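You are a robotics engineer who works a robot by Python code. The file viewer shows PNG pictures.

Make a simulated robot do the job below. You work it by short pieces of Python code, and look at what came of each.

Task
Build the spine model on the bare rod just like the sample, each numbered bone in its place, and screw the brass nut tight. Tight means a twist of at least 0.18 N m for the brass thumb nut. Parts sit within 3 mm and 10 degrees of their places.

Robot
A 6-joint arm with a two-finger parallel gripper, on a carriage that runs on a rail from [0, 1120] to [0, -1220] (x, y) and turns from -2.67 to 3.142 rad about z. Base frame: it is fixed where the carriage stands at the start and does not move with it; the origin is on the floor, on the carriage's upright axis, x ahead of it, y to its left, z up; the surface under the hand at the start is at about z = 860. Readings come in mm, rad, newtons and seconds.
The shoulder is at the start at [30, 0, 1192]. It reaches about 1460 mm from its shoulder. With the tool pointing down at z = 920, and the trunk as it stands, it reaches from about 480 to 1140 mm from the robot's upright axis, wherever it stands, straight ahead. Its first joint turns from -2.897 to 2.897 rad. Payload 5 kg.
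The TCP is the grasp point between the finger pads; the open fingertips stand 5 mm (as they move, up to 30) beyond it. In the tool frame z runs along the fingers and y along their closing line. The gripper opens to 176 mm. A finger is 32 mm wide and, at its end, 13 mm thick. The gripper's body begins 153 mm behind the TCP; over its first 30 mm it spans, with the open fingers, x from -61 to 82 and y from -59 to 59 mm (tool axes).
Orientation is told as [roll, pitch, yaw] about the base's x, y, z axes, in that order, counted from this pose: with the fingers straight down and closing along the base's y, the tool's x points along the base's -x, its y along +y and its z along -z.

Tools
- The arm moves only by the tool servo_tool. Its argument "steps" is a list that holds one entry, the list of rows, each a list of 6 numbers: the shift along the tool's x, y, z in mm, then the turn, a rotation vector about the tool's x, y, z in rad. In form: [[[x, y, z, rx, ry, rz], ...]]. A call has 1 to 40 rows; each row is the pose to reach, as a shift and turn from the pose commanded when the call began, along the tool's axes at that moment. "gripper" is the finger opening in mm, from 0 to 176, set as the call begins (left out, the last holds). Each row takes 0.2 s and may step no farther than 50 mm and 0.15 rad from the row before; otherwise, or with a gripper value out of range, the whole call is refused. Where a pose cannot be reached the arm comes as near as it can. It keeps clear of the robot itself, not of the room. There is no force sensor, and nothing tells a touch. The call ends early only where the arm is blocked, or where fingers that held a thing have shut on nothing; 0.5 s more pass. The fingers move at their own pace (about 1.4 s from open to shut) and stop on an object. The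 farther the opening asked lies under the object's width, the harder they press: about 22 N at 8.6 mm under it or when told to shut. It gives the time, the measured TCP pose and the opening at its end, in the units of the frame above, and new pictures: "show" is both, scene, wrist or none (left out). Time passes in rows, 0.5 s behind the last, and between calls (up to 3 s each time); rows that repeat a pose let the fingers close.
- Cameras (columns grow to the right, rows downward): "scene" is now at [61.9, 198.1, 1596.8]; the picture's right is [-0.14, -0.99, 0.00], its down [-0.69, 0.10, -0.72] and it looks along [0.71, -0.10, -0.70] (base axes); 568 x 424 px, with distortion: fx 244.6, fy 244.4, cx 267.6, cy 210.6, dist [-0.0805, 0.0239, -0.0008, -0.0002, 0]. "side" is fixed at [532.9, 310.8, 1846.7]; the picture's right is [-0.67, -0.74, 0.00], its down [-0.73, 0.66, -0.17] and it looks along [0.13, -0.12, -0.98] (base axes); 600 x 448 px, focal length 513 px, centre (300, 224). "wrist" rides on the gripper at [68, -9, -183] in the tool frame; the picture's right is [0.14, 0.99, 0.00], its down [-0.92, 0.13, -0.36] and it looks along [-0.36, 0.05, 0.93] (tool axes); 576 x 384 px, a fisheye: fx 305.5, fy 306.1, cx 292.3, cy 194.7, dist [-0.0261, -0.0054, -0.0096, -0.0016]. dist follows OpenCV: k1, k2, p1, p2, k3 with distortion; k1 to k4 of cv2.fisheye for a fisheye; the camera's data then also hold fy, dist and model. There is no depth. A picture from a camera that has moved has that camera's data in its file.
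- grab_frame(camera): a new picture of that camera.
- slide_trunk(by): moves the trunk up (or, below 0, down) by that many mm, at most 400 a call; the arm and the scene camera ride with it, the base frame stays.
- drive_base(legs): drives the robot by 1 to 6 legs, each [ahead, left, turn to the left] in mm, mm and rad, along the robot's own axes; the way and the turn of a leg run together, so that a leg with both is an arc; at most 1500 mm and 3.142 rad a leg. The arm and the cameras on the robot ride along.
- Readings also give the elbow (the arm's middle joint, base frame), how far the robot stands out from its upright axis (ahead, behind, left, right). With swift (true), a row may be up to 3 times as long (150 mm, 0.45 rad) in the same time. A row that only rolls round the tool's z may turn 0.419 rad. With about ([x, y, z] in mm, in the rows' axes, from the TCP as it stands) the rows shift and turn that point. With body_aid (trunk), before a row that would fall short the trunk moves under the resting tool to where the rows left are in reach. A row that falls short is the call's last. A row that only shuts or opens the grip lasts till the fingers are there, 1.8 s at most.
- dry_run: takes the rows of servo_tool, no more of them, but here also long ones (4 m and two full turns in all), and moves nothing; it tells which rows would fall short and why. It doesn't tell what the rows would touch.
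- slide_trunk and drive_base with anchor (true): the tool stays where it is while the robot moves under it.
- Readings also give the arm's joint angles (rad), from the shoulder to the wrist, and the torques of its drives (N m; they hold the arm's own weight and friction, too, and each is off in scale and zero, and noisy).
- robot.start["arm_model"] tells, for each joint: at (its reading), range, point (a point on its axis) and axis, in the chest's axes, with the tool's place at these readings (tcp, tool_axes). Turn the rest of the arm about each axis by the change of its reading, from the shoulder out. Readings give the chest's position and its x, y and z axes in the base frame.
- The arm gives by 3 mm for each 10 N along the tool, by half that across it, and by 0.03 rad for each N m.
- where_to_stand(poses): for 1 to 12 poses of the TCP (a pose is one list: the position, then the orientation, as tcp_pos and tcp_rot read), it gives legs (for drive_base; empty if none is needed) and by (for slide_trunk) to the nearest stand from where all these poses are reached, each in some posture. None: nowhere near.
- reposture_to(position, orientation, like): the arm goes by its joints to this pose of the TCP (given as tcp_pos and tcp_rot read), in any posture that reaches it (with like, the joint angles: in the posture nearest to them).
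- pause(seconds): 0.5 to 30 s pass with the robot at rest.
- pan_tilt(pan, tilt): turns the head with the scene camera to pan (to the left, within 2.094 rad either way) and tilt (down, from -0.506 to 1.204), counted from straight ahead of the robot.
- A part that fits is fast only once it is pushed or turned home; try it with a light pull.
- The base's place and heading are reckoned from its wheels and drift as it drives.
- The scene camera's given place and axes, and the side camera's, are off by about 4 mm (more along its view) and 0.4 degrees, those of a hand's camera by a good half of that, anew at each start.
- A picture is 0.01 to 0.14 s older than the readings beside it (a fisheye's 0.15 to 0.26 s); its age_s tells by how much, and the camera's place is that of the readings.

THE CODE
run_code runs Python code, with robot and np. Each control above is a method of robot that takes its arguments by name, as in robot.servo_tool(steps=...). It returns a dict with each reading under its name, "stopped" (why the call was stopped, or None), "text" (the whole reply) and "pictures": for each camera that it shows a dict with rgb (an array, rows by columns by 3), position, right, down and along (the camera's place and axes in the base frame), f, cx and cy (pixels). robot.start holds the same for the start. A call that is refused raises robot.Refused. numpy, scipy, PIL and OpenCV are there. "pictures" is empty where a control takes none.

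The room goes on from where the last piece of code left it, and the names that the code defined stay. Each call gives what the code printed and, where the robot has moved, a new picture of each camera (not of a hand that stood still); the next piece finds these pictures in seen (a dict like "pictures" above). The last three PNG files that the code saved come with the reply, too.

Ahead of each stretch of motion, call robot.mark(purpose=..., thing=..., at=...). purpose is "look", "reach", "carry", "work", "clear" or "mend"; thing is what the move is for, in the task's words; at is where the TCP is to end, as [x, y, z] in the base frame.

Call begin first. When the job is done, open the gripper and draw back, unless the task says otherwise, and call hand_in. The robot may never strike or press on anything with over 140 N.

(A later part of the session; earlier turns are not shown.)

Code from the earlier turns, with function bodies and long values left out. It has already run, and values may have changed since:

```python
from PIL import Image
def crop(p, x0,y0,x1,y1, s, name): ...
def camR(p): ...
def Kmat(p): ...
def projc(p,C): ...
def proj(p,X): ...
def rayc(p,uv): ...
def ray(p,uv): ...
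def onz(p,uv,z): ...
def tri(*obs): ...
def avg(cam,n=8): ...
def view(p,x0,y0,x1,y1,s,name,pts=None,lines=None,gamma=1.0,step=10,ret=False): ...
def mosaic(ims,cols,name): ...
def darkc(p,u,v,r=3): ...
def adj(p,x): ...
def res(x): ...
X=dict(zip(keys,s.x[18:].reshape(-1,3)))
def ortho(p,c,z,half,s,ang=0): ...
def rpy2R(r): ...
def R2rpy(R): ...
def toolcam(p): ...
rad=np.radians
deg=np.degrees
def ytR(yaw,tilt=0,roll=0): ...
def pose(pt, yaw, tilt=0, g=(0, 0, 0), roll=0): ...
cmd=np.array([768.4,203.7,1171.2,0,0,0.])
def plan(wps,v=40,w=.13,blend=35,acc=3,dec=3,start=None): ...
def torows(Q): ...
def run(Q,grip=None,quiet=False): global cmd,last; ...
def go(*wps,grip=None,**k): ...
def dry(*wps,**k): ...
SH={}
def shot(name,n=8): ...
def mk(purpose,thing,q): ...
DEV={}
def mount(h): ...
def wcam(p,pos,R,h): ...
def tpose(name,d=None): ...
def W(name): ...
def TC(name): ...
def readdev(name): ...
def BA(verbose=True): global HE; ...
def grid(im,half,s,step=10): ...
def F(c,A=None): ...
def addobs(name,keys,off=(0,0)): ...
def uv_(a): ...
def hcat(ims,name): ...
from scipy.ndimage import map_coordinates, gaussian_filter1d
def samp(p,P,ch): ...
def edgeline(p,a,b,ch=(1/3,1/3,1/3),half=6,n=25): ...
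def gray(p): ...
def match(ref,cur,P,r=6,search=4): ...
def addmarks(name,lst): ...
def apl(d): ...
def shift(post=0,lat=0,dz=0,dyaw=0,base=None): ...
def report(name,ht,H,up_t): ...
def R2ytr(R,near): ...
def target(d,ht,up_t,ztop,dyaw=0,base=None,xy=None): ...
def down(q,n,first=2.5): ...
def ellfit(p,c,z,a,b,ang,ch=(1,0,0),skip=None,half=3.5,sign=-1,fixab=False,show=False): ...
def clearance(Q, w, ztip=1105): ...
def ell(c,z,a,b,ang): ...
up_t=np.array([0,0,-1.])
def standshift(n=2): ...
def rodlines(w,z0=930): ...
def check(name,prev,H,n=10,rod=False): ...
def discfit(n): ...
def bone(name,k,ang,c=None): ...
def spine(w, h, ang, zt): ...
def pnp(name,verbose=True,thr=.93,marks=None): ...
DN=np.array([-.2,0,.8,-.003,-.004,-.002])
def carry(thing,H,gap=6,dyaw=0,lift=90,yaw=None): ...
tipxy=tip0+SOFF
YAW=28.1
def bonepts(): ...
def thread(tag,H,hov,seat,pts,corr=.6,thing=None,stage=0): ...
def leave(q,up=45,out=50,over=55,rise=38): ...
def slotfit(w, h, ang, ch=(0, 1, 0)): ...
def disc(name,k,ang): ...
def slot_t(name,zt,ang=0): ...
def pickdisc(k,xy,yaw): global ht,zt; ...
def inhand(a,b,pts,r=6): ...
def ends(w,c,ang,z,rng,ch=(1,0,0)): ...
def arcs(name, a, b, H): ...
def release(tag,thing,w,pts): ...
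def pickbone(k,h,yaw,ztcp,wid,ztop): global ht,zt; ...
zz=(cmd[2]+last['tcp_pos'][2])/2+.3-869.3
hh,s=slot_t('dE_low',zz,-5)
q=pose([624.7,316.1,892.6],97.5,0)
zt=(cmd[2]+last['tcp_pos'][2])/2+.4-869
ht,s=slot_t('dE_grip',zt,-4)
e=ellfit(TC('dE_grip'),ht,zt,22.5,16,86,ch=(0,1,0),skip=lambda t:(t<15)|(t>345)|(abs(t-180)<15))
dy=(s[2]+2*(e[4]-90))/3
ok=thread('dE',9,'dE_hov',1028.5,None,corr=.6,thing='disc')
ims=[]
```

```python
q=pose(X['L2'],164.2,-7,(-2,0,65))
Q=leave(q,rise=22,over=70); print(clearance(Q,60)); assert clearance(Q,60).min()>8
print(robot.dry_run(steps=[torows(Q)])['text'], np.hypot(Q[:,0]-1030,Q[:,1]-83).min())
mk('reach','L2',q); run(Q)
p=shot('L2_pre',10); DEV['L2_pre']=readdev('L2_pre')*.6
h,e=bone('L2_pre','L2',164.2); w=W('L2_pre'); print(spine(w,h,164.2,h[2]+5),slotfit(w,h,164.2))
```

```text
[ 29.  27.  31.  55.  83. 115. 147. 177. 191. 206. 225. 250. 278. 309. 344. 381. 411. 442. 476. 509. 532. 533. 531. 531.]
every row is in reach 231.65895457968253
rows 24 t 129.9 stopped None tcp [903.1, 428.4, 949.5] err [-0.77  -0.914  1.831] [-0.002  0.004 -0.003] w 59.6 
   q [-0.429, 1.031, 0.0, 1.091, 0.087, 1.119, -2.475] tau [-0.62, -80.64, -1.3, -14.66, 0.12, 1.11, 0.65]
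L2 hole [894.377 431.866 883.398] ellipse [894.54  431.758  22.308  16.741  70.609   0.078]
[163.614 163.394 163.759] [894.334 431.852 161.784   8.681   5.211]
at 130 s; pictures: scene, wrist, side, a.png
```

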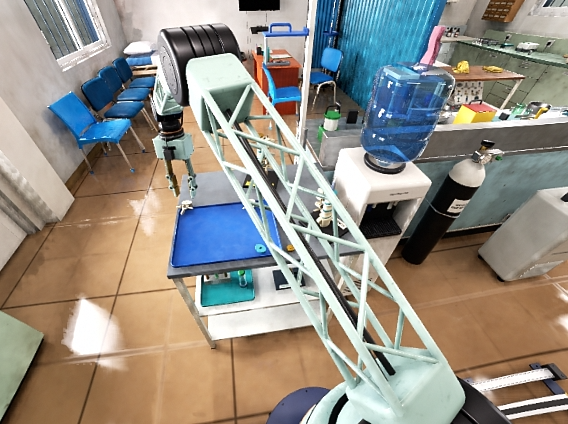

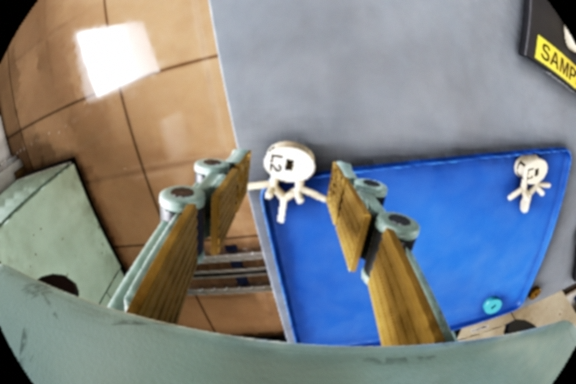

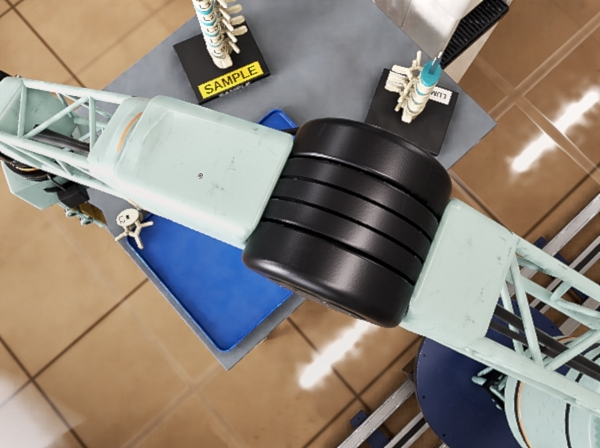

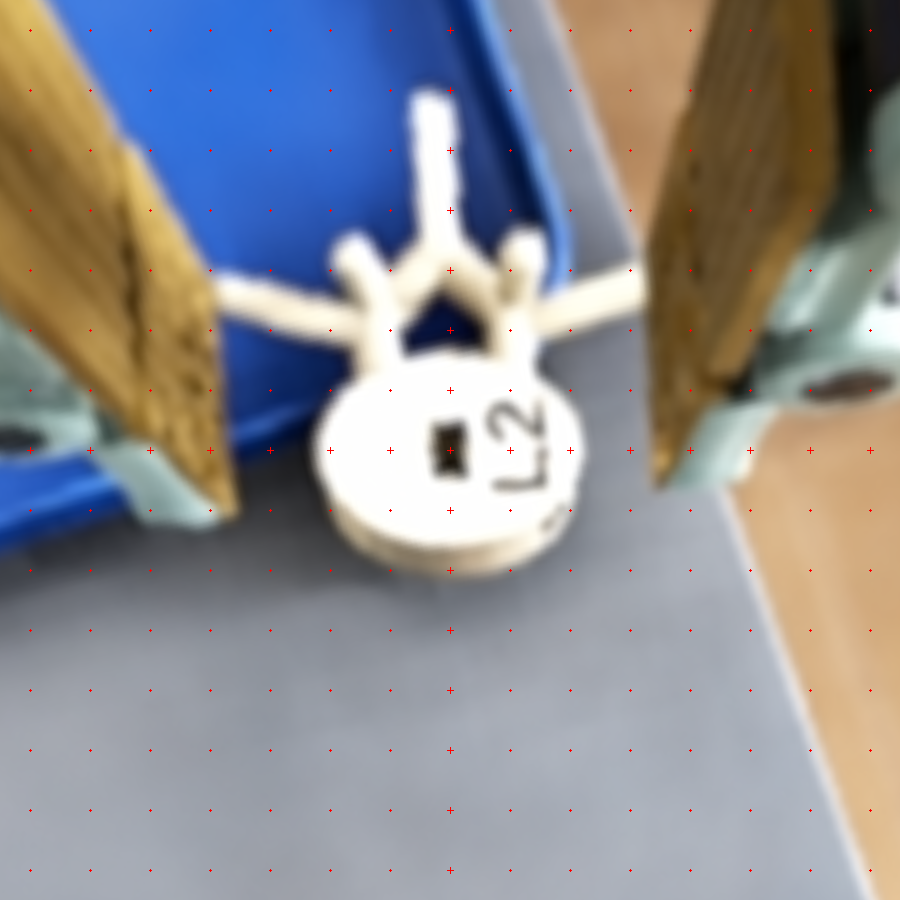

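```python
def pitch(name,zt_,a,H,x0=0):
    global ht
    T=TC(name); u=proj(T,[x0,0,zt_])[0]; hh=onz(T,darkc(T,*darkc(T,*u,8),8),zt_); s=slotfit(T,hh,0); hk=ht; ht=np.array([s[0],s[1],zt_])
    b=np.mean([ends(T,ht+[0,y,0],180,zt_,(12,20.5)) for y in (-1.5,0,1.5)])
    r=arcs(name,a,b,H); out=(ht.copy(),round(b,2),r,deg(r/H)); ht=hk; return out
for n,k,a,H in [('L5_pre','L5',27.3,26.6),('L4_pre','L4',26,26.2),('L3_pre','L3',24.2,25.4),('L2_pre','L2',22.4,24)]:
    pos,R=tpose(n); t=R.T@(X[k]-pos); print(n,pitch(n,t[2],a,H))
for n,z_,a,H in [('L5_grip',8.45,27.3,26.6),('L4_grip',21.5,26,26.2),('L3_grip',9.65,24.2,25.4)]: print(n,pitch(n,z_,a,H))
def tipheight(k,ang,views):
    # depth of the transverse processes under the top face, from the parallax across them
    rows=[]
    for n in views:
        w=W(n); c=X[k]; r=int(6*305/np.linalg.norm(c-w['position'])+1); hh=onz(w,darkc(w,*darkc(w,*proj(w,c)[0],r),r),c[2]); o=[]
        for lat in (-27,27):
            s=np.arange(18,42,.05); P=np.c_[hh[:2]+lat*uv_(ang+90)+np.outer(s,uv_(ang)),np.full(len(s),c[2])]
            g=gaussian_filter1d(samp(w,P,(1,0,0)),8,order=1); m=(s[g.argmax()]+s[g.argmin()])/2; Pm=P[np.abs(s-m).argmin()]
            o+=[((Pm-w['position'])[:2]@uv_(ang))/(w['position'][2]-c[2]),m,s[g.argmin()]-s[g.argmax()]]
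        rows.append(o)
    rows=np.array(rows); print(k); print(rows); print('  depth, posterior',np.polyfit(-(rows[:,0]+rows[:,3])/2,(rows[:,1]+rows[:,4])/2,1))
tipheight('L2',163.8,['S_pre','S_at','L5_pre','L5_at','L3_pre','L2_pre'])
tipheight('L3',-95.6,['S_pre','S_at','L5_pre','L5_at','dD_pre','L3_pre'][:4]+['L3_pre'])
tipheight('L1',186.3,['start','dC_pre','L5_pre','L2_pre','dA_at'])
```

```text
L5_pre (array([-0.466, -1.028, 57.56 ]), np.float64(17.57), array([0.696, 2.009]), array([1.5  , 4.328]))
L4_pre (array([-0.657, -0.569, 57.482]), np.float64(17.13), array([-0.533,  0.614]), array([-1.165,  1.343]))
L3_pre (array([-0.004, -0.577, 55.104]), np.float64(16.15), array([0.495, 0.375]), array([1.117, 0.846]))
L2_pre (array([-1.372, -0.596, 66.057]), np.float64(15.87), array([-0.211, -0.405]), array([-0.504, -0.968]))
L5_grip (array([-0.535, -0.537,  8.45 ]), np.float64(17.4), array([0.407, 0.363]), array([0.877, 0.782]))
L4_grip (array([-1.485, -0.259, 21.5  ]), np.float64(17.18), array([-0.814,  0.35 ]), array([-1.78 ,  0.765]))
L3_grip (array([-0.56 , -0.397,  9.65 ]), np.float64(16.4), array([0.239, 0.243]), array([0.538, 0.549]))
L2
[[-0.402 29.325  6.15  -0.403 29.05   7.8  ]
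 [-0.527 30.35   6.4   -0.531 29.525  7.85 ]
 [-0.166 28.375  6.35  -0.166 28.4    6.7  ]
 [-0.244 29.     6.4   -0.248 28.35   6.7  ]
 [-0.68  30.325  6.75  -0.679 30.675  8.75 ]
 [ 0.518 23.975  7.25   0.523 25.125  7.75 ]]
  depth, posterior [ 4.982 27.292]
L3
[[-0.29  29.175  7.05  -0.289 29.325  7.35 ]
 [-0.389 30.3    7.5   -0.388 30.475  7.65 ]
 [ 0.044 27.075  6.85   0.039 25.725  7.55 ]
 [ 0.051 27.325  6.35   0.043 25.625  6.95 ]
 [ 0.382 23.325  6.95   0.383 23.575  7.05 ]]
  depth, posterior [ 8.863 26.826]
L1
[[ -0.26   28.4     7.4    -0.259  28.875   7.35 ]
 [ -0.501  30.125   7.35   -0.504  29.425   7.65 ]
 [  0.03   23.775   7.05    0.045  27.45    7.1  ]
 [  0.802  30.4   -13.8     0.771  23.15    6.9  ]
 [ -0.751  35.75   -3.3    -0.781  30.075   6.55 ]]
  depth, posterior [ 3.748 28.215]
at 130 s; pictures: none, as the robot has not moved
```

```python
q=pose([894.3,431.9,883.4],163.5,-8,(-2.5,0,19)); mk('reach','L2',q); go(q,v=20,acc=2,dec=3)
shot('L2_at',4); run([cmd],grip=32); shot('L2_grip',8); DEV['L2_grip']=readdev('L2_grip')*.6
pos,R=tpose('L2_grip'); zt=(R.T@(X['L2']-pos))[2]; ht,s=slot_t('L2_grip',zt); a=spine(TC('L2_grip'),ht,180,zt+16); dy=np.median(a)-180
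print(ht,s,a,inhand('L2_at','L2_grip',bonepts()).tolist(),pitch('L2_grip',zt,22.4,24))
hcat([view(SH['L2_at'],225,140,355,280,5,'',ret=True),view(SH['L2_grip'],225,140,355,280,5,'',ret=True)],'b.png')
if 41<last['width']<47 and abs(dy)<3:
    carry('L2',24,gap=7,dyaw=dy); print(np.median(standshift(),0)); check('L2_hov',None,24,rod=True); print(inhand('L2_grip','L2_hov',bonepts()),pitch('L2_hov',zt,22.4,24))
```

```text
rows 5 t 131.4 stopped None tcp [898.7, 428.8, 901.5] err [-0.509 -1.646 -0.367] [ 0.001 -0.005  0.   ] w 59.6 
   q [-0.428, 1.068, 0.0, 1.115, 0.105, 1.061, -2.48] tau [-1.98, -79.91, -0.59, -15.33, 0.28, 0.76, 0.64]
rows 1 t 132.1 stopped None tcp [898.7, 428.9, 901.7] err [-0.509 -1.546 -0.167] [ 0.002  0.005 -0.001] w 45.0 
   q [-0.426, 1.073, 0.0, 1.103, 0.108, 1.075, -2.484] tau [0.37, -81.7, -1.94, -15.0, 0.05, 1.01, 0.66]
[-2.25  -0.612 18.907] [-2.25  -0.612 -2.104  8.627  5.934] [180.195 180.537 180.248] [[-0.44, 0.85, 0.95], [-0.22, 0.09, 1.0]] (array([-2.25 , -0.612, 18.907]), np.float64(15.65), array([0.638, 0.173]), array([1.524, 0.413]))
rows 27 t 137.8 stopped None tcp [685.0, -125.0, 1152.6] err [ 0.638 -0.01   0.493] [-0.005 -0.003  0.001] w 45.0 
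   q [0.188, 0.396, 0.0, 1.927, -0.002, 0.82, -0.682] tau [-1.11, -48.15, -4.13, -14.89, 0.25, 0.38, 0.6]
[-0.54   0.645  1.   ]
L2_hov dev [-0.15 -0.56  1.25] [-5.2 -3.3 -1.9] n 24 med px 0.17 bad [(36, 1.6)]
  top z 1134.4 bottom z 1110.4 rod-top [0.05 0.15] rod-bottom [0.09 0.19] tip px [288.8 171. ]
[[ 0.02 -0.28  0.97]
 [ 0.57  0.31  0.98]] (array([-2.878, -0.582, 18.907]), np.float64(14.78), array([2.115, 0.462]), array([5.05 , 1.102]))
at 138 s; pictures: scene, wrist, side, b.png, a.png
```

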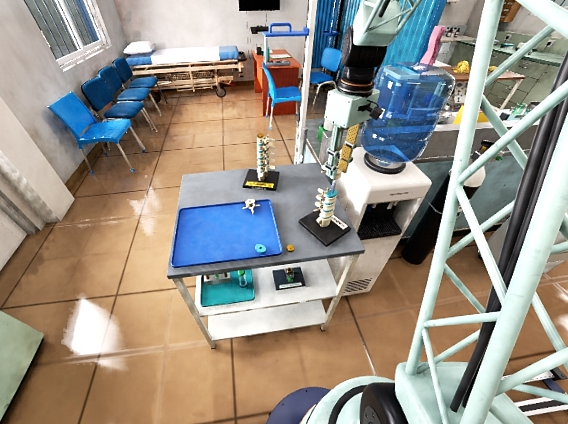

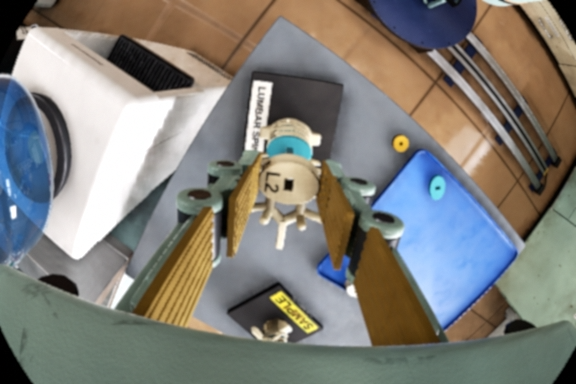

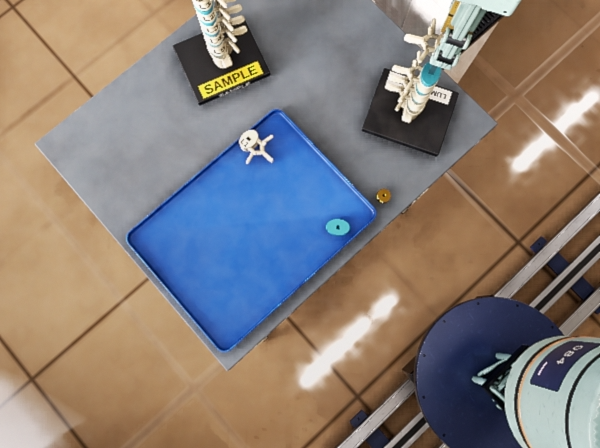

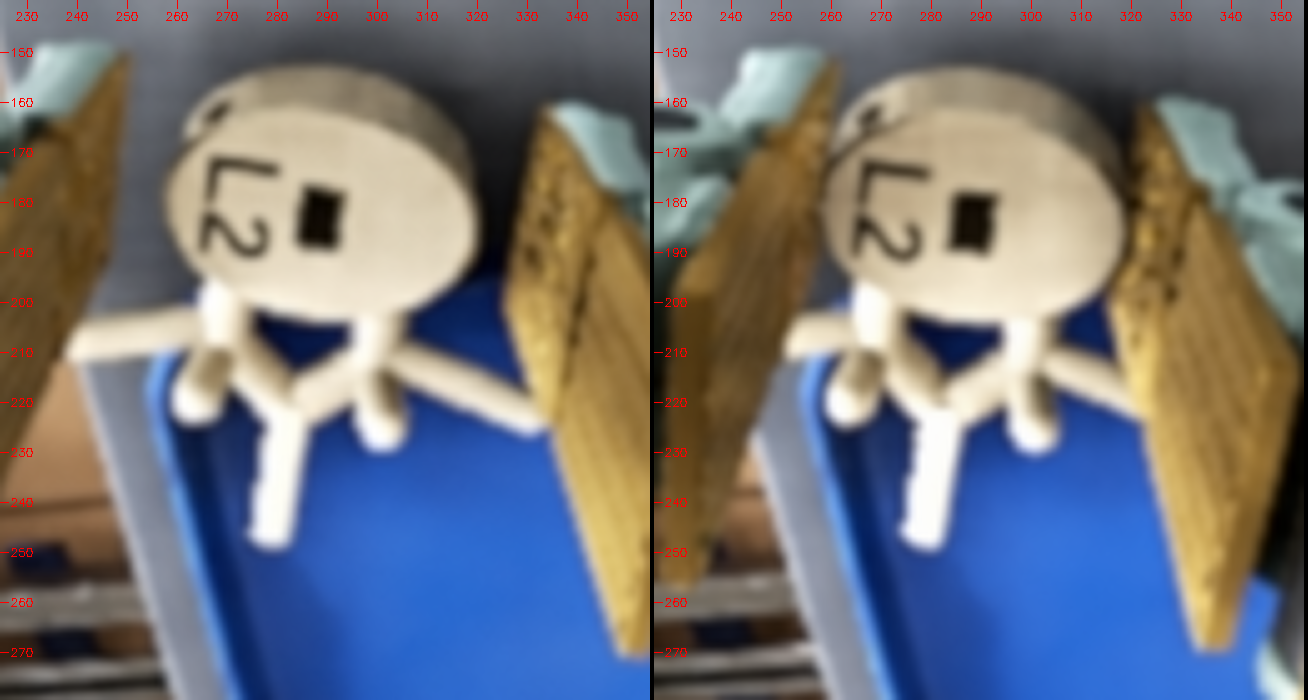

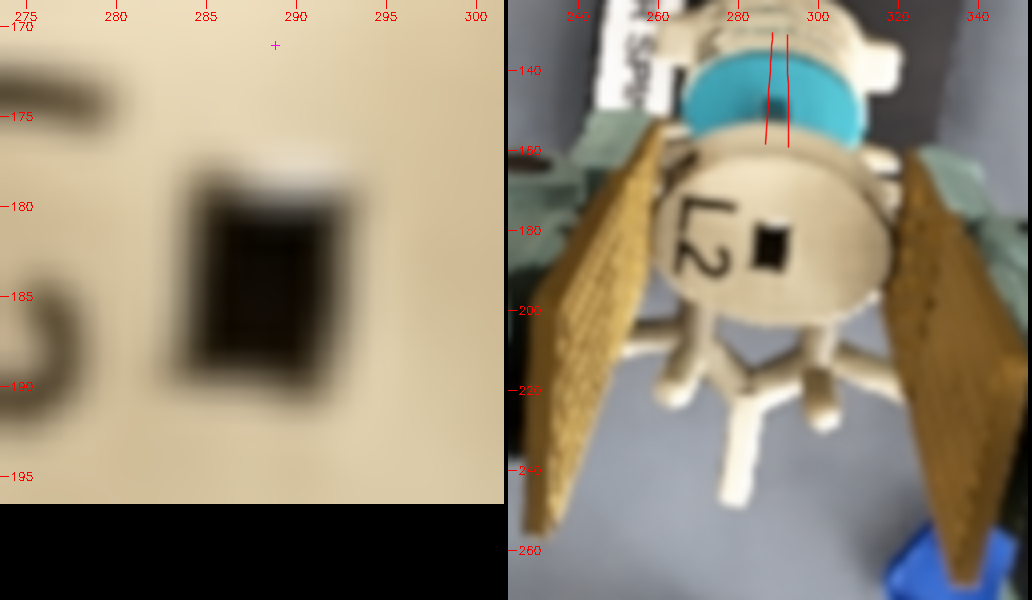

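```python
ok=thread('L2',24,'L2_hov',1037,bonepts(),corr=0)
if ok and abs(DEV['L2_seat'][2])<4.5:
    release('L2','L2',56,bonepts()); view(SH['L2_rel'],220,110,360,280,5,'b.png')
for n in ['dC_pre','dD_pre','L4_pre']:
    w=W(n); hh=onz(w,darkc(w,*darkc(w,*proj(w,X['dB'])[0],7),7),869.4); print(n,ellfit(w,hh,869.4,22.5,16,45,ch=(0,1,0)),slotfit(w,hh,135))
```

```text
rows 4 t 139.0 stopped None tcp [684.6, -123.8, 1136.5] err [0.238 1.19  0.393] [-0.003 -0.002  0.001] w 45.0 
   q [0.188, 0.412, 0.0, 1.941, 0.0, 0.791, -0.684] tau [-2.04, -48.09, -2.25, -13.97, 0.2, 0.6, 0.56]
L2_in0 dev [-0.32 -0.49  0.38] [-5.7 -2.7 -1.9] n 24 med px 0.2 bad [(18, 0.7), (36, 1.5)]
  top z 1117.6 bottom z 1093.6 rod-top [0.18 0.01] rod-bottom [0.24 0.05] tip px [288.4 177.7]
  in hand [[0.0, 0.03, 1.0], [0.05, -0.0, 1.0]]
rows 4 t 140.2 stopped None tcp [684.4, -125.7, 1113.9] err [ 0.038 -0.71   1.793] [-0.006 -0.007 -0.001] w 45.0 
   q [0.188, 0.435, 0.0, 1.963, -0.003, 0.742, -0.682] tau [-1.14, -46.29, -3.4, -11.25, 0.0, 2.02, 0.73]
L2_in1 dev [-0.27 -0.81  2.45] [-9.6 -8.  -1.6] n 24 med px 0.17 bad [(10, 0.6), (24, 1.1)]
  top z 1095.7 bottom z 1071.7 rod-top [0.24 0.43] rod-bottom [0.23 0.61] tip px [288.5 187.8]
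  in hand [[-0.02, 0.01, 1.0], [0.04, -0.1, 1.0]]
rows 4 t 141.2 stopped None tcp [684.7, -126.1, 1081.1] err [ 0.338 -1.11   1.993] [-0.002 -0.004  0.   ] w 45.0 
   q [0.188, 0.471, 0.0, 1.988, -0.002, 0.681, -0.684] tau [-0.28, -46.9, -3.05, -11.44, 0.13, 0.35, 1.03]
L2_seat dev [-0.29 -1.14  1.37] [-5.9 -7.2 -1. ] n 21 med px 0.26 bad [(18, 0.9), (36, 2.1), (37, 0.9)]
  top z 1061.6 bottom z 1037.6 rod-top [0.39 0.63] rod-bottom [0.36 0.73] tip px [288.1 208.4]
  in hand [[0.01, 0.13, 0.99], [0.06, 0.01, 1.0]]
rows 1 t 142.2 stopped None tcp [684.8, -125.6, 1079.5] err [ 0.438 -0.61   0.393] [0. 0. 0.] w 55.8 
   q [0.19, 0.475, 0.0, 1.984, 0.005, 0.686, -0.689] tau [0.48, -51.1, -2.59, -12.98, 0.02, 0.47, 0.79]
L2_rel dev [ 0.08 -0.76 -0.76] [-0.5 -3.2 -1.2] n 23 med px 0.28 bad [(18, 0.7), (36, 2.9), (37, 0.9)]
  settled by about -2.7 mm; top z 1059.0 [ 1.13 -1.26]
dC_pre [611.776 143.176  22.406  15.579  42.493   0.081] [611.718 143.08  132.404   8.746   5.717]
dD_pre [612.141 145.09   23.962  16.272  48.339   0.117] [611.477 143.285 132.789   8.866   5.773]
L4_pre [610.471 143.733  22.565  15.714  43.157   0.079] [610.232 143.569 132.637   8.777   5.692]
at 142 s; pictures: scene, wrist, side, a.png, b.png
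```

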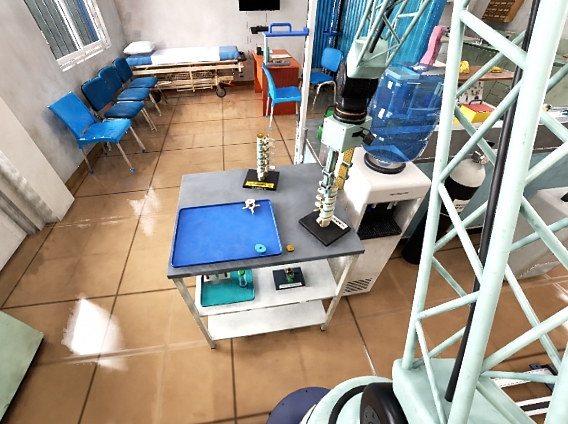

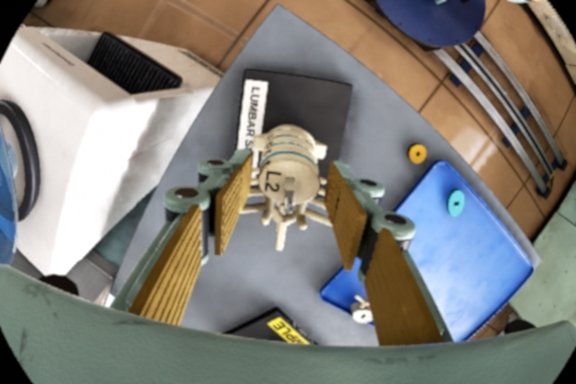

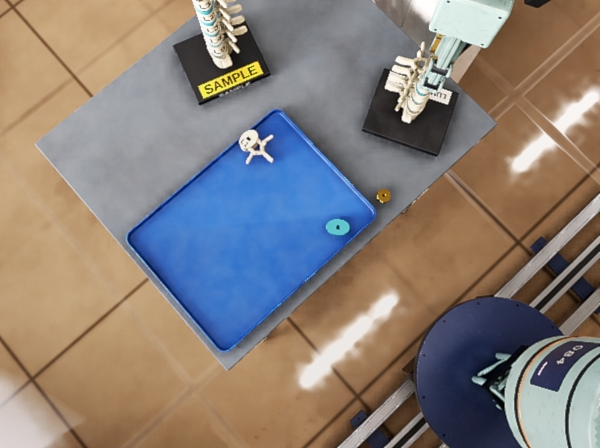

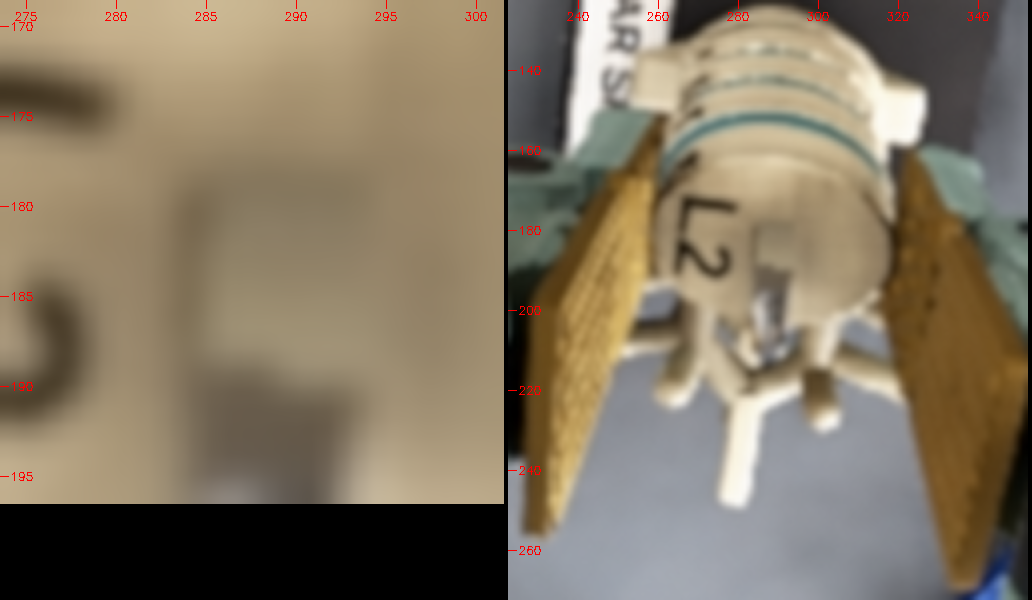

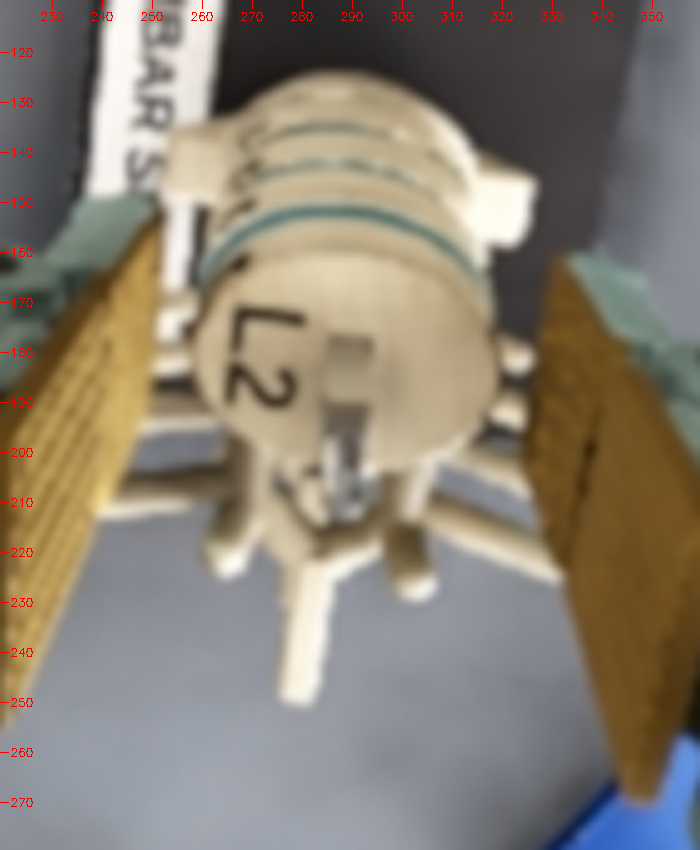

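```python
q=pose([*(np.array([611,143.4])+7.5*uv_(32)),912],32,0)
Q=leave(q,rise=30,over=70); print(clearance(Q,56)); assert clearance(Q,56).min()>8
print(Q[:8,:3].round())
mk('reach','disc',q); run(Q)
p=shot('dB_pre',8); DEV['dB_pre']=readdev('dB_pre')*.6
h,e=disc('dB_pre','dB',43)
Image.fromarray(grid(ortho(W('dB_pre'),h,871,55,7),55,7)).save('a.png')
```

```text
[ 27.  26.  25.  33.  35.  54.  82. 112. 143. 174. 198. 211. 212. 212. 212.]
[[ 684. -125. 1088.]
 [ 687. -123. 1108.]
 [ 710. -105. 1123.]
 [ 715.  -73. 1118.]
 [ 702.  -43. 1100.]
 [ 689.  -14. 1082.]
 [ 676.   15. 1063.]
 [ 663.   45. 1045.]]
rows 15 t 145.7 stopped None tcp [617.3, 147.3, 912.1] err [-0.06  -0.074  0.1  ] [ 0.002  0.002 -0.001] w 55.8 
   q [-0.243, 0.649, 0.0, 2.203, 0.009, 0.291, -0.323] tau [-0.51, -52.39, -2.53, -7.57, -0.04, 0.25, 0.62]
dB [611.543 143.995 869.393] ell [611.538 144.182  22.764  15.869  44.193   0.083] slot [611.55  144.016 132.786   8.895   6.064]
at 146 s; pictures: scene, wrist, side, a.png
```

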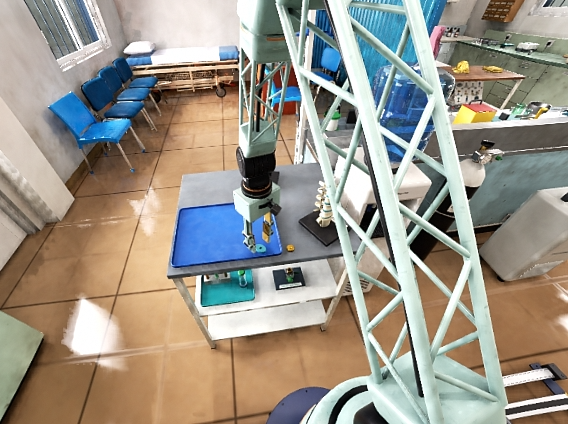

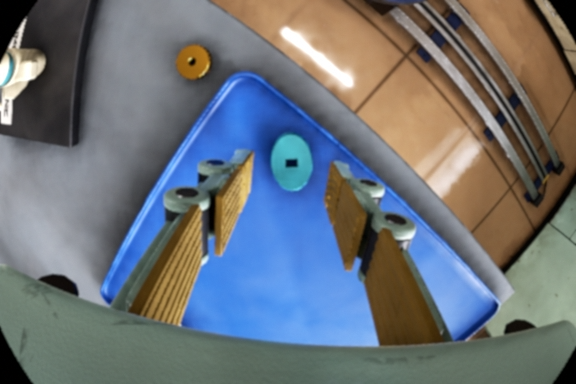

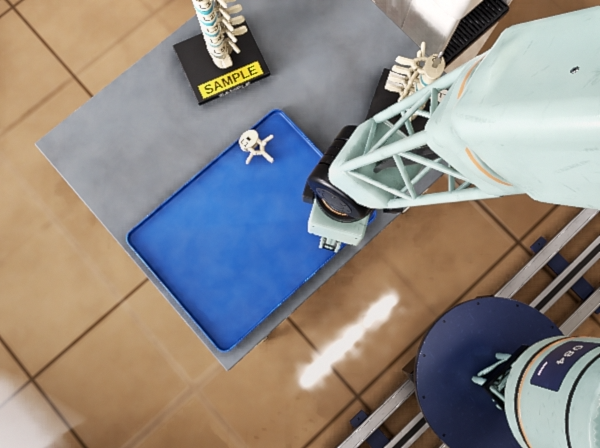

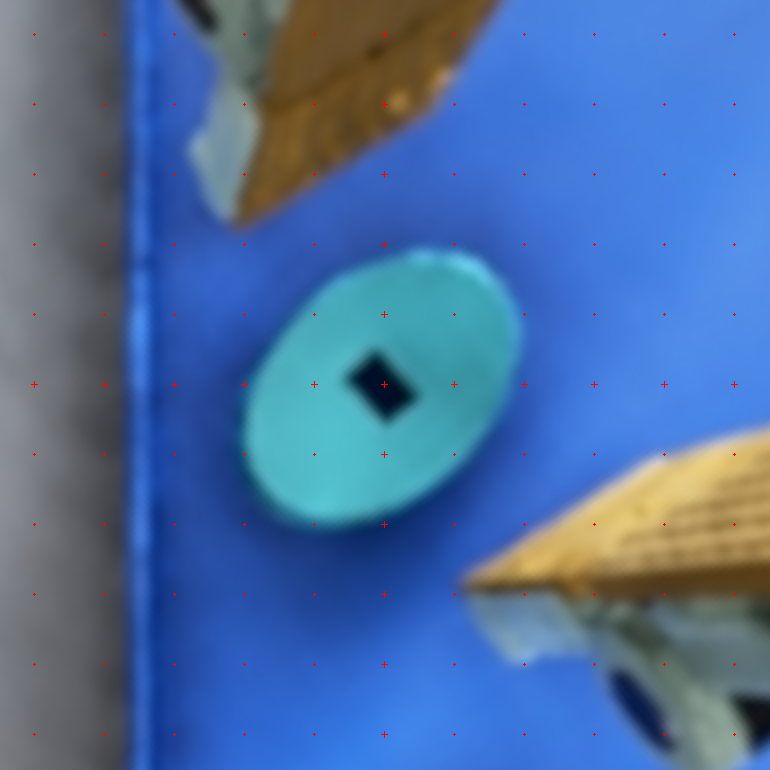

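```python
q=pose([*(np.array([611.3,143.8])+6*uv_(35)),892.8],35,0); mk('reach','disc',q); go(q,grip=43,v=10,acc=2,dec=2)
run([cmd],grip=20); shot('dB_grip',8)
zt=(cmd[2]+last['tcp_pos'][2])/2+.4-869
T=TC('dB_grip'); hh=onz(T,darkc(T,*darkc(T,*proj(T,[6,0,zt])[0],9),9),zt); s=slotfit(T,hh,82); ht=np.array([s[0],s[1],zt])
e=ellfit(T,ht,zt,22.5,16,-8,ch=(0,1,0),skip=lambda t:(abs(t-95)<20)|(abs(t-275)<20)); print(s,e,zt)
view(T,220,110,360,240,7,'a.png')
```

```text
rows 4 t 146.7 stopped None tcp [616.2, 147.5, 892.0] err [-0.015  0.259 -0.8  ] [ 0.004  0.004 -0.004] w 42.7 
   q [-0.244, 0.677, 0.0, 2.208, 0.009, 0.258, -0.37] tau [-1.65, -52.91, -1.39, -5.54, 0.08, 0.82, 0.64]
rows 1 t 147.4 stopped None tcp [615.9, 147.4, 891.8] err [-0.315  0.159 -1.   ] [ 0.     0.    -0.001] w 32.3 
   q [-0.246, 0.677, 0.0, 2.21, -0.002, 0.255, -0.363] tau [-1.72, -52.04, -2.34, -6.36, -0.07, 0.22, 0.64]
[ 4.955 -0.014 84.091  9.245  5.648] [ 4.617  0.015 22.662 15.588 -9.049  0.072] 23.699999999999932
at 147 s; pictures: scene, wrist, side, a.png
```

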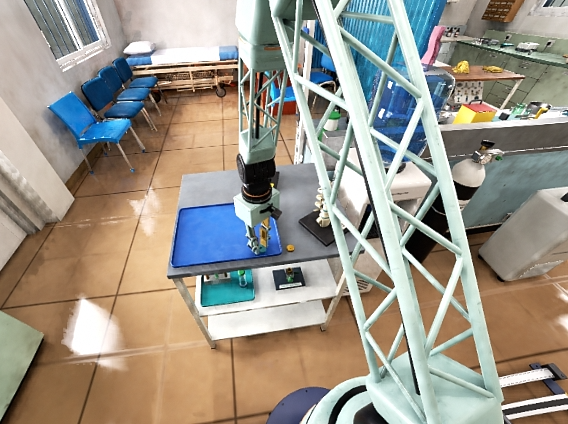

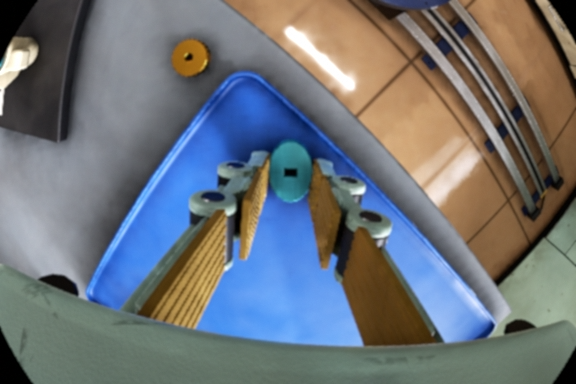

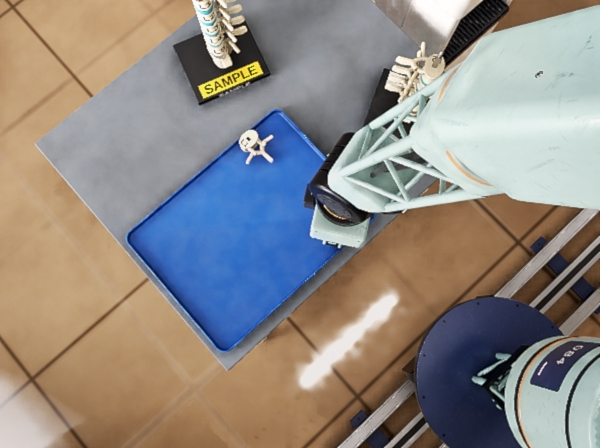

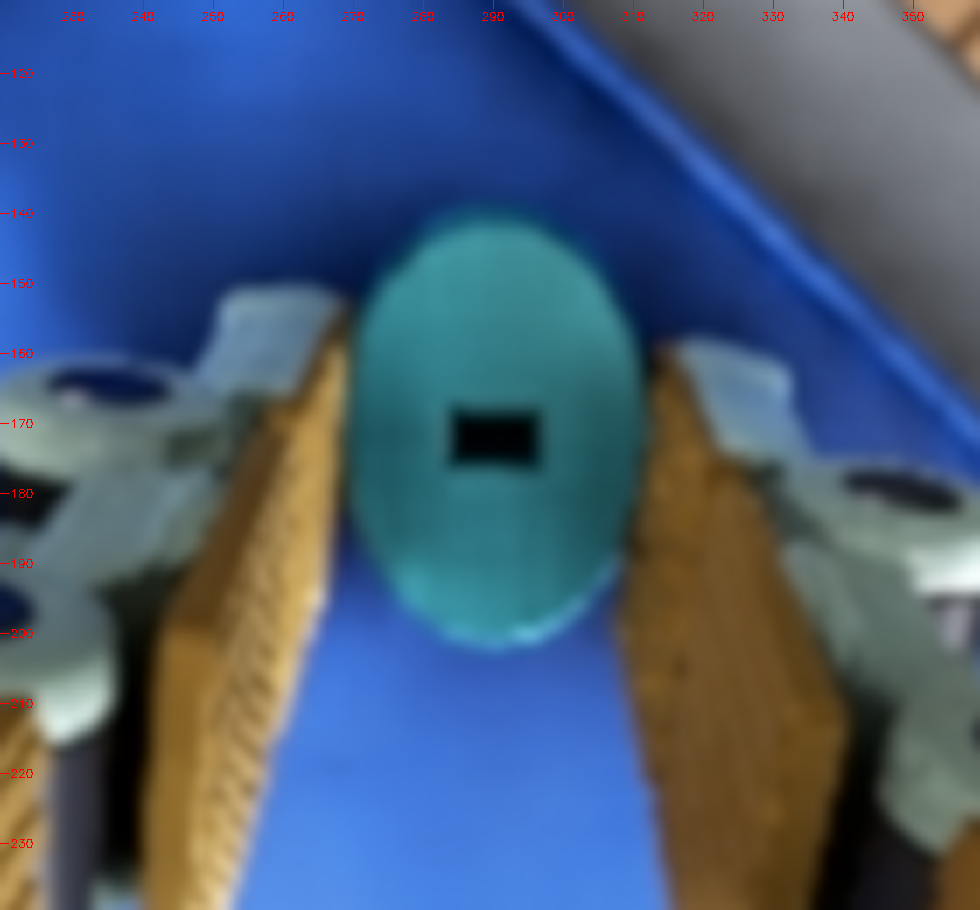

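```python
def discfit(n): return ellfit(TC(n),ht,ht[2],22.5,16,-8,ch=(-1,1,0),skip=lambda t:(abs(t-180)<15)|(abs(t-95)<20)|(abs(t-275)<20))
carry('disc',9,yaw=109.8); print(np.median(standshift(),0)); check('dB_hov',None,9); print(discfit('dB_grip'),discfit('dB_hov'))
w=W('dB_hov'); view(w,220,100,360,220,8,'b.png',lines=[proj(w,ell(tipxy,1059.5,22.4,15.7,118.1))])
```

```text
rows 20 t 151.8 stopped None tcp [685.0, -118.7, 1140.6] err [ 0.048  1.103 -0.3  ] [-0.     0.    -0.005] w 32.3 
   q [0.182, 0.408, 0.0, 1.937, 0.003, 0.803, -2.096] tau [-0.27, -47.84, -1.54, -13.33, 0.15, 0.34, 0.74]
[-0.56   0.675  1.   ]
dB_hov dev [ 0.41 -0.7   0.64] [ 3.6 -0.2 -6.1] n 21 med px 0.22 bad [(5, 0.6)]
  top z 1117.8 bottom z 1108.8 rod-top [-0.38  0.32] rod-bottom [-0.38  0.25] tip px [291.  166.7]
[ 5.313 -0.166 23.463 15.641 -9.105  0.111] [ 5.356 -0.263 23.382 15.501 -5.535  0.071]
at 152 s; pictures: scene, wrist, side, a.png, b.png
```

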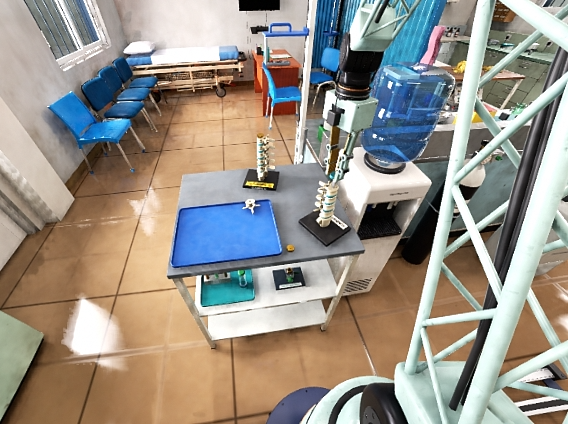

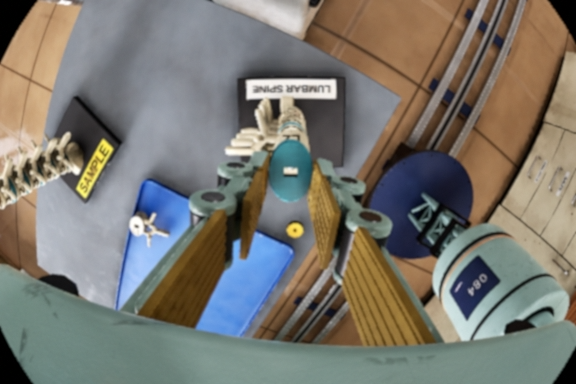

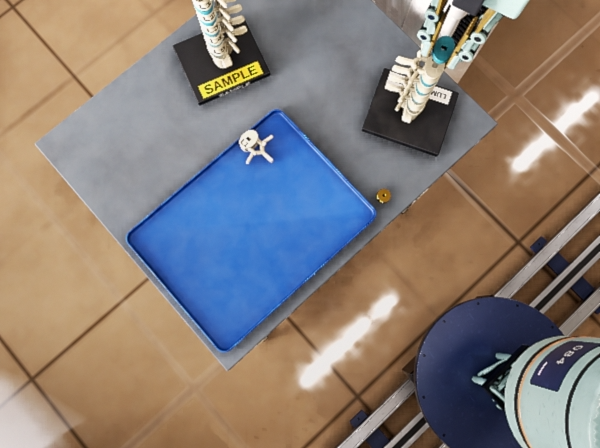

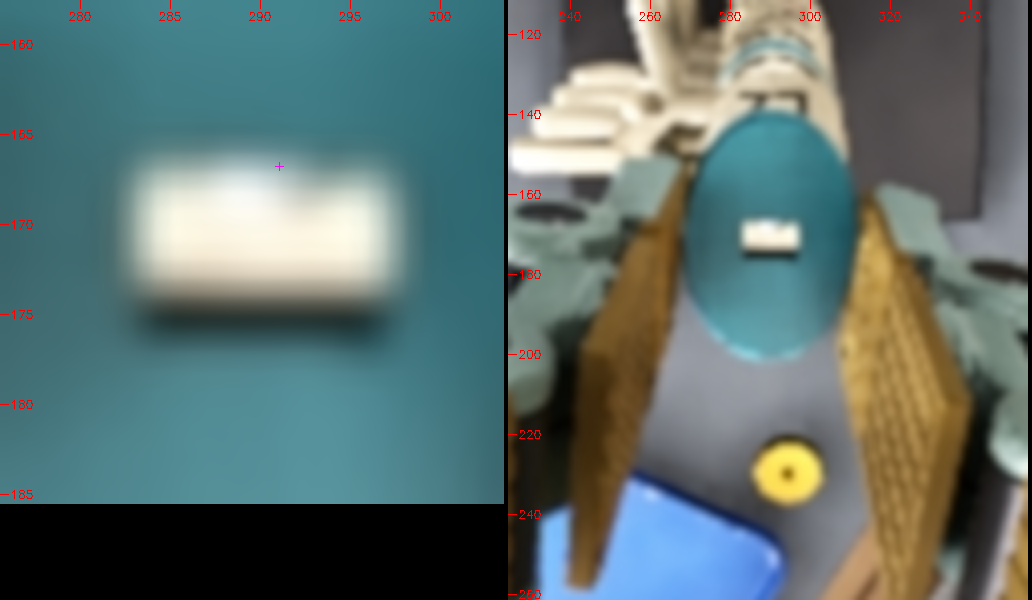

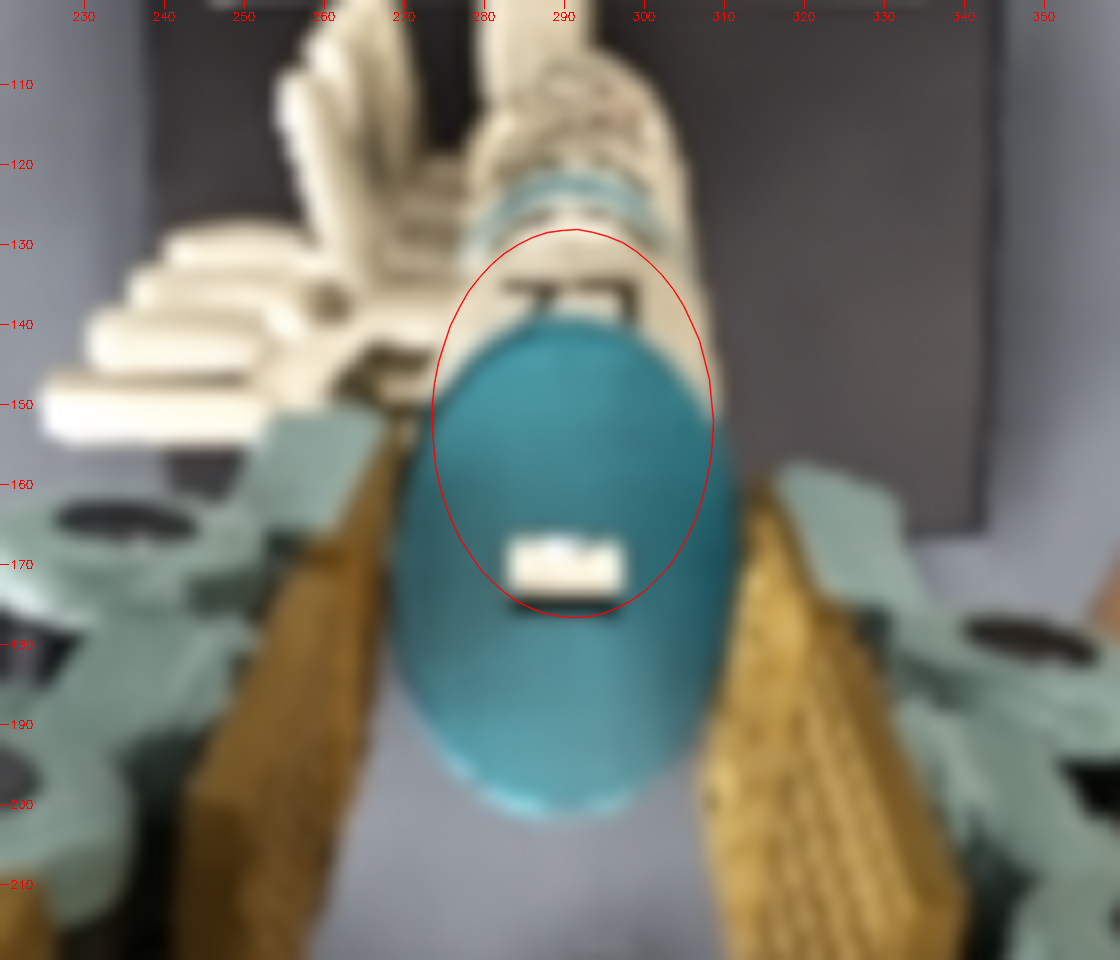

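```python
q=shift(-.2,.2,-15); down(q,4,2.5); check('dB_in0','dB_hov',9,n=6); e=inhand('dB_hov','dB_in0',None); print(e)
view(SH['dB_in0'],250,130,330,210,8,'b.png')
if np.abs(e[:,:2]).max()<.8 and DEV['dB_in0'][2]<3.5:
    q=target(DN,ht,up_t,1072.5+9); mk('carry','disc',q); c=cmd.copy(); run([c+(q-c)*t for t in (.22,.5,.78,1)])
    check('dB_seat','dB_in0',9,n=6); print(inhand('dB_hov','dB_seat',None))
```

```text
rows 4 t 152.8 stopped None tcp [685.1, -119.4, 1128.2] err [0.419 0.32  2.3  ] [ 0.002  0.002 -0.005] w 32.3 
   q [0.185, 0.424, 0.0, 1.946, 0.007, 0.778, -2.101] tau [1.05, -47.58, -2.43, -14.59, -0.56, -0.22, 0.71]
dB_in0 dev [ 1.37 -1.99  2.37] [ 3.5  0.2 -6.1] n 19 med px 0.17 bad [(12, 1.5)]
  top z 1104.5 bottom z 1095.5 rod-top [-0.41  1.71] rod-bottom [-0.41  1.64] tip px [291.  173.9]
[[ 0.1  -0.03  1.  ]
 [ 0.07  0.03 -0.18]]
rows 4 t 154.0 stopped None tcp [685.6, -120.5, 1105.0] err [ 0.648 -0.697  0.6  ] [ 0.004  0.003 -0.003] w 32.3 
   q [0.185, 0.447, 0.0, 1.965, 0.009, 0.738, -2.103] tau [1.86, -49.89, -2.91, -13.97, -0.89, -0.59, 0.92]
dB_seat dev [ 0.2  -1.64  0.78] [ 6.2  1.9 -5.2] n 19 med px 0.27 bad [(30, 0.7)]
  top z 1081.4 bottom z 1072.4 rod-top [0.26 0.98] rod-bottom [0.26 0.88] tip px [290.  183.9]
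[[ 0.1  -0.    1.  ]
 [ 0.07  0.02 -0.17]]
at 154 s; pictures: scene, wrist, side, b.png, a.png
```

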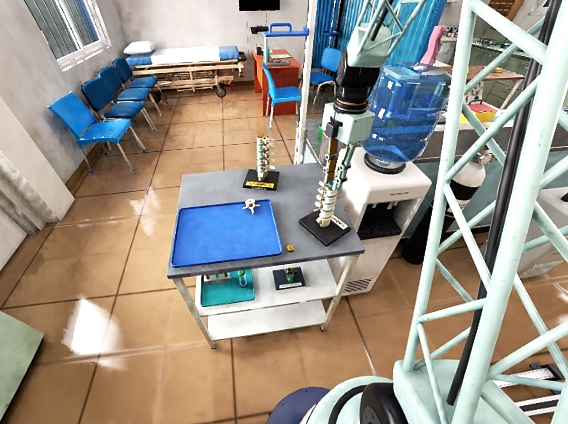

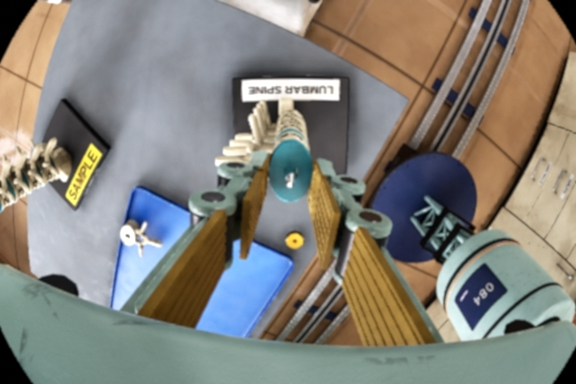

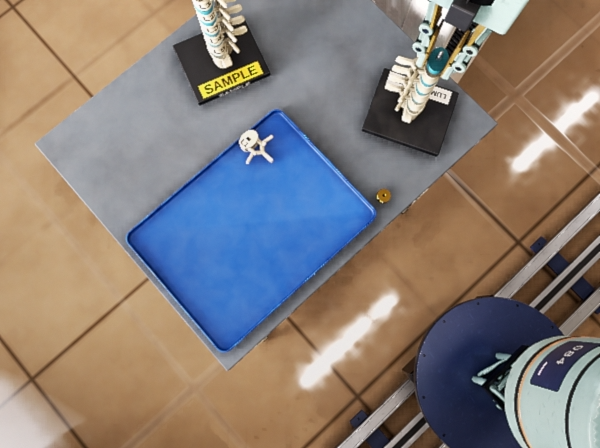

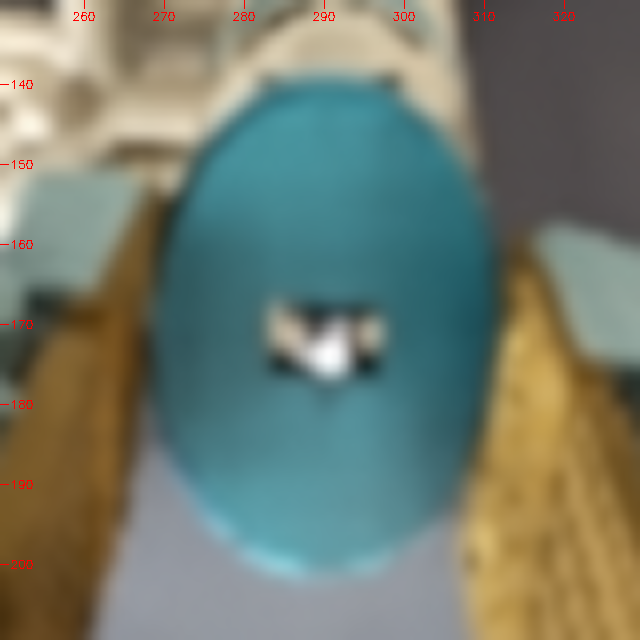

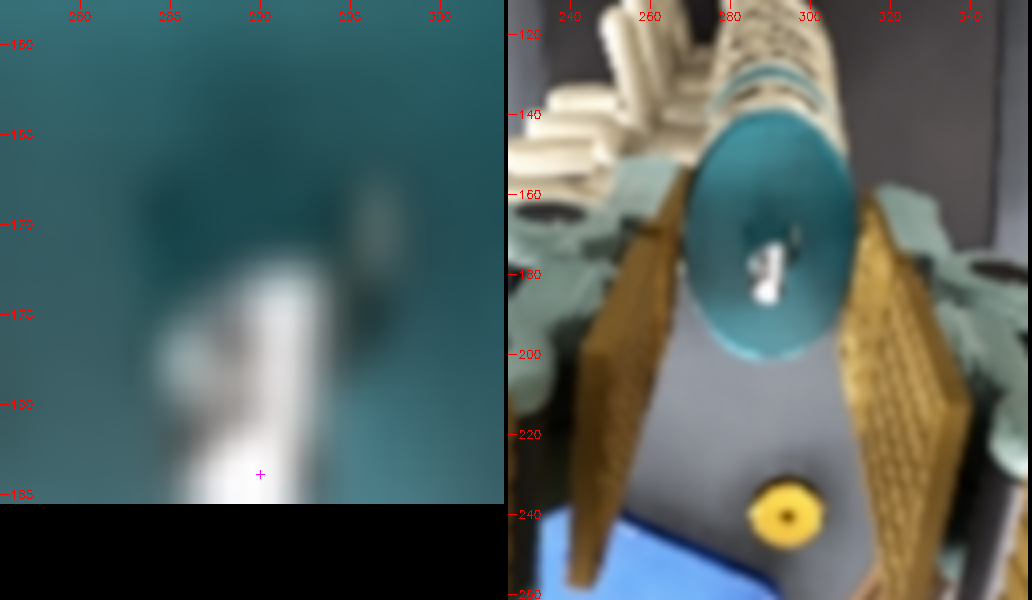

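```python
release('dB','disc',54,None); w=W('dB_rel'); view(w,240,110,340,210,8,'b.png',lines=[proj(w,ell(tipxy,1068.5,22.3,15.8,118.1))])
q=pose([857.5,157.2,940],181,0)
w1=shift(0,0,62); w3=q.copy(); w3[2]+=90; w3[3]=rad(177); w2=shift(45,25,66); w2[3]+=rad(8)
Q=plan([w1,w2,w3,q],blend=[18,25,45],dec=4); print(clearance(Q,54)); assert clearance(Q,54).min()>8
t=robot.dry_run(steps=[torows(Q)])['text']; print(t)
if t=='every row is in reach':
    mk('reach','L1',q); run(Q)
    p=shot('L1_pre',10); DEV['L1_pre']=readdev('L1_pre')*.6
    h,e=bone('L1_pre','L1',186.3); w=W('L1_pre'); print(spine(w,h,186.3,h[2]),slotfit(w,h,186.3))
    pos,R=tpose('L1_pre'); print(pitch('L1_pre',(R.T@(X['L1']-pos))[2],21.8,23))
    tipheight('L1',186.3,['start','dC_pre','L1_pre'])
```

```text
rows 1 t 155.2 stopped None tcp [685.1, -122.3, 1105.5] err [ 0.148 -2.497  1.1  ] [0.004 0.002 0.004] w 54.0 
   q [0.185, 0.449, 0.0, 1.963, 0.009, 0.738, -2.114] tau [-0.63, -49.5, -1.62, -13.44, -0.06, 0.1, 0.73]
dB_rel dev [ 1.01 -3.17  0.24] [6.5 1.5 3. ] n 21 med px 0.19 bad [(5, 0.9), (12, 0.8), (24, 13.4)]
[ 27.  27.  36.  35.  46.  76. 103. 135. 168. 200. 233. 249. 249. 246. 246. 246.]
every row is in reach
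rows 16 t 158.9 stopped None tcp [856.5, 157.1, 938.2] err [-1.  -0.1 -1.8] [ 0.002  0.004 -0.005] w 54.0 
   q [-0.187, 0.82, 0.0, 1.625, 0.003, 0.702, -2.971] tau [-1.65, -68.25, -1.4, -10.81, -0.02, 0.15, 0.72]
L1 hole [856.514 156.923 883.31 ] ellipse [859.272 156.764  21.073  16.045 256.481   0.089]
[186.56  186.121 186.135] [856.535 156.906 189.886   8.52    5.69 ]
(array([-0.235,  0.295, 55.611]), np.float64(15.75), array([-1.356, -1.396]), array([-3.379, -3.477]))
L1
[[-0.26  28.4    7.4   -0.259 28.875  7.35 ]
 [-0.501 30.125  7.35  -0.504 29.425  7.65 ]
 [ 0.389 23.65   7.7    0.389 23.475  7.35 ]]
  depth, posterior [ 7.143 26.436]
at 159 s; pictures: scene, wrist, side, b.png, a.png
```

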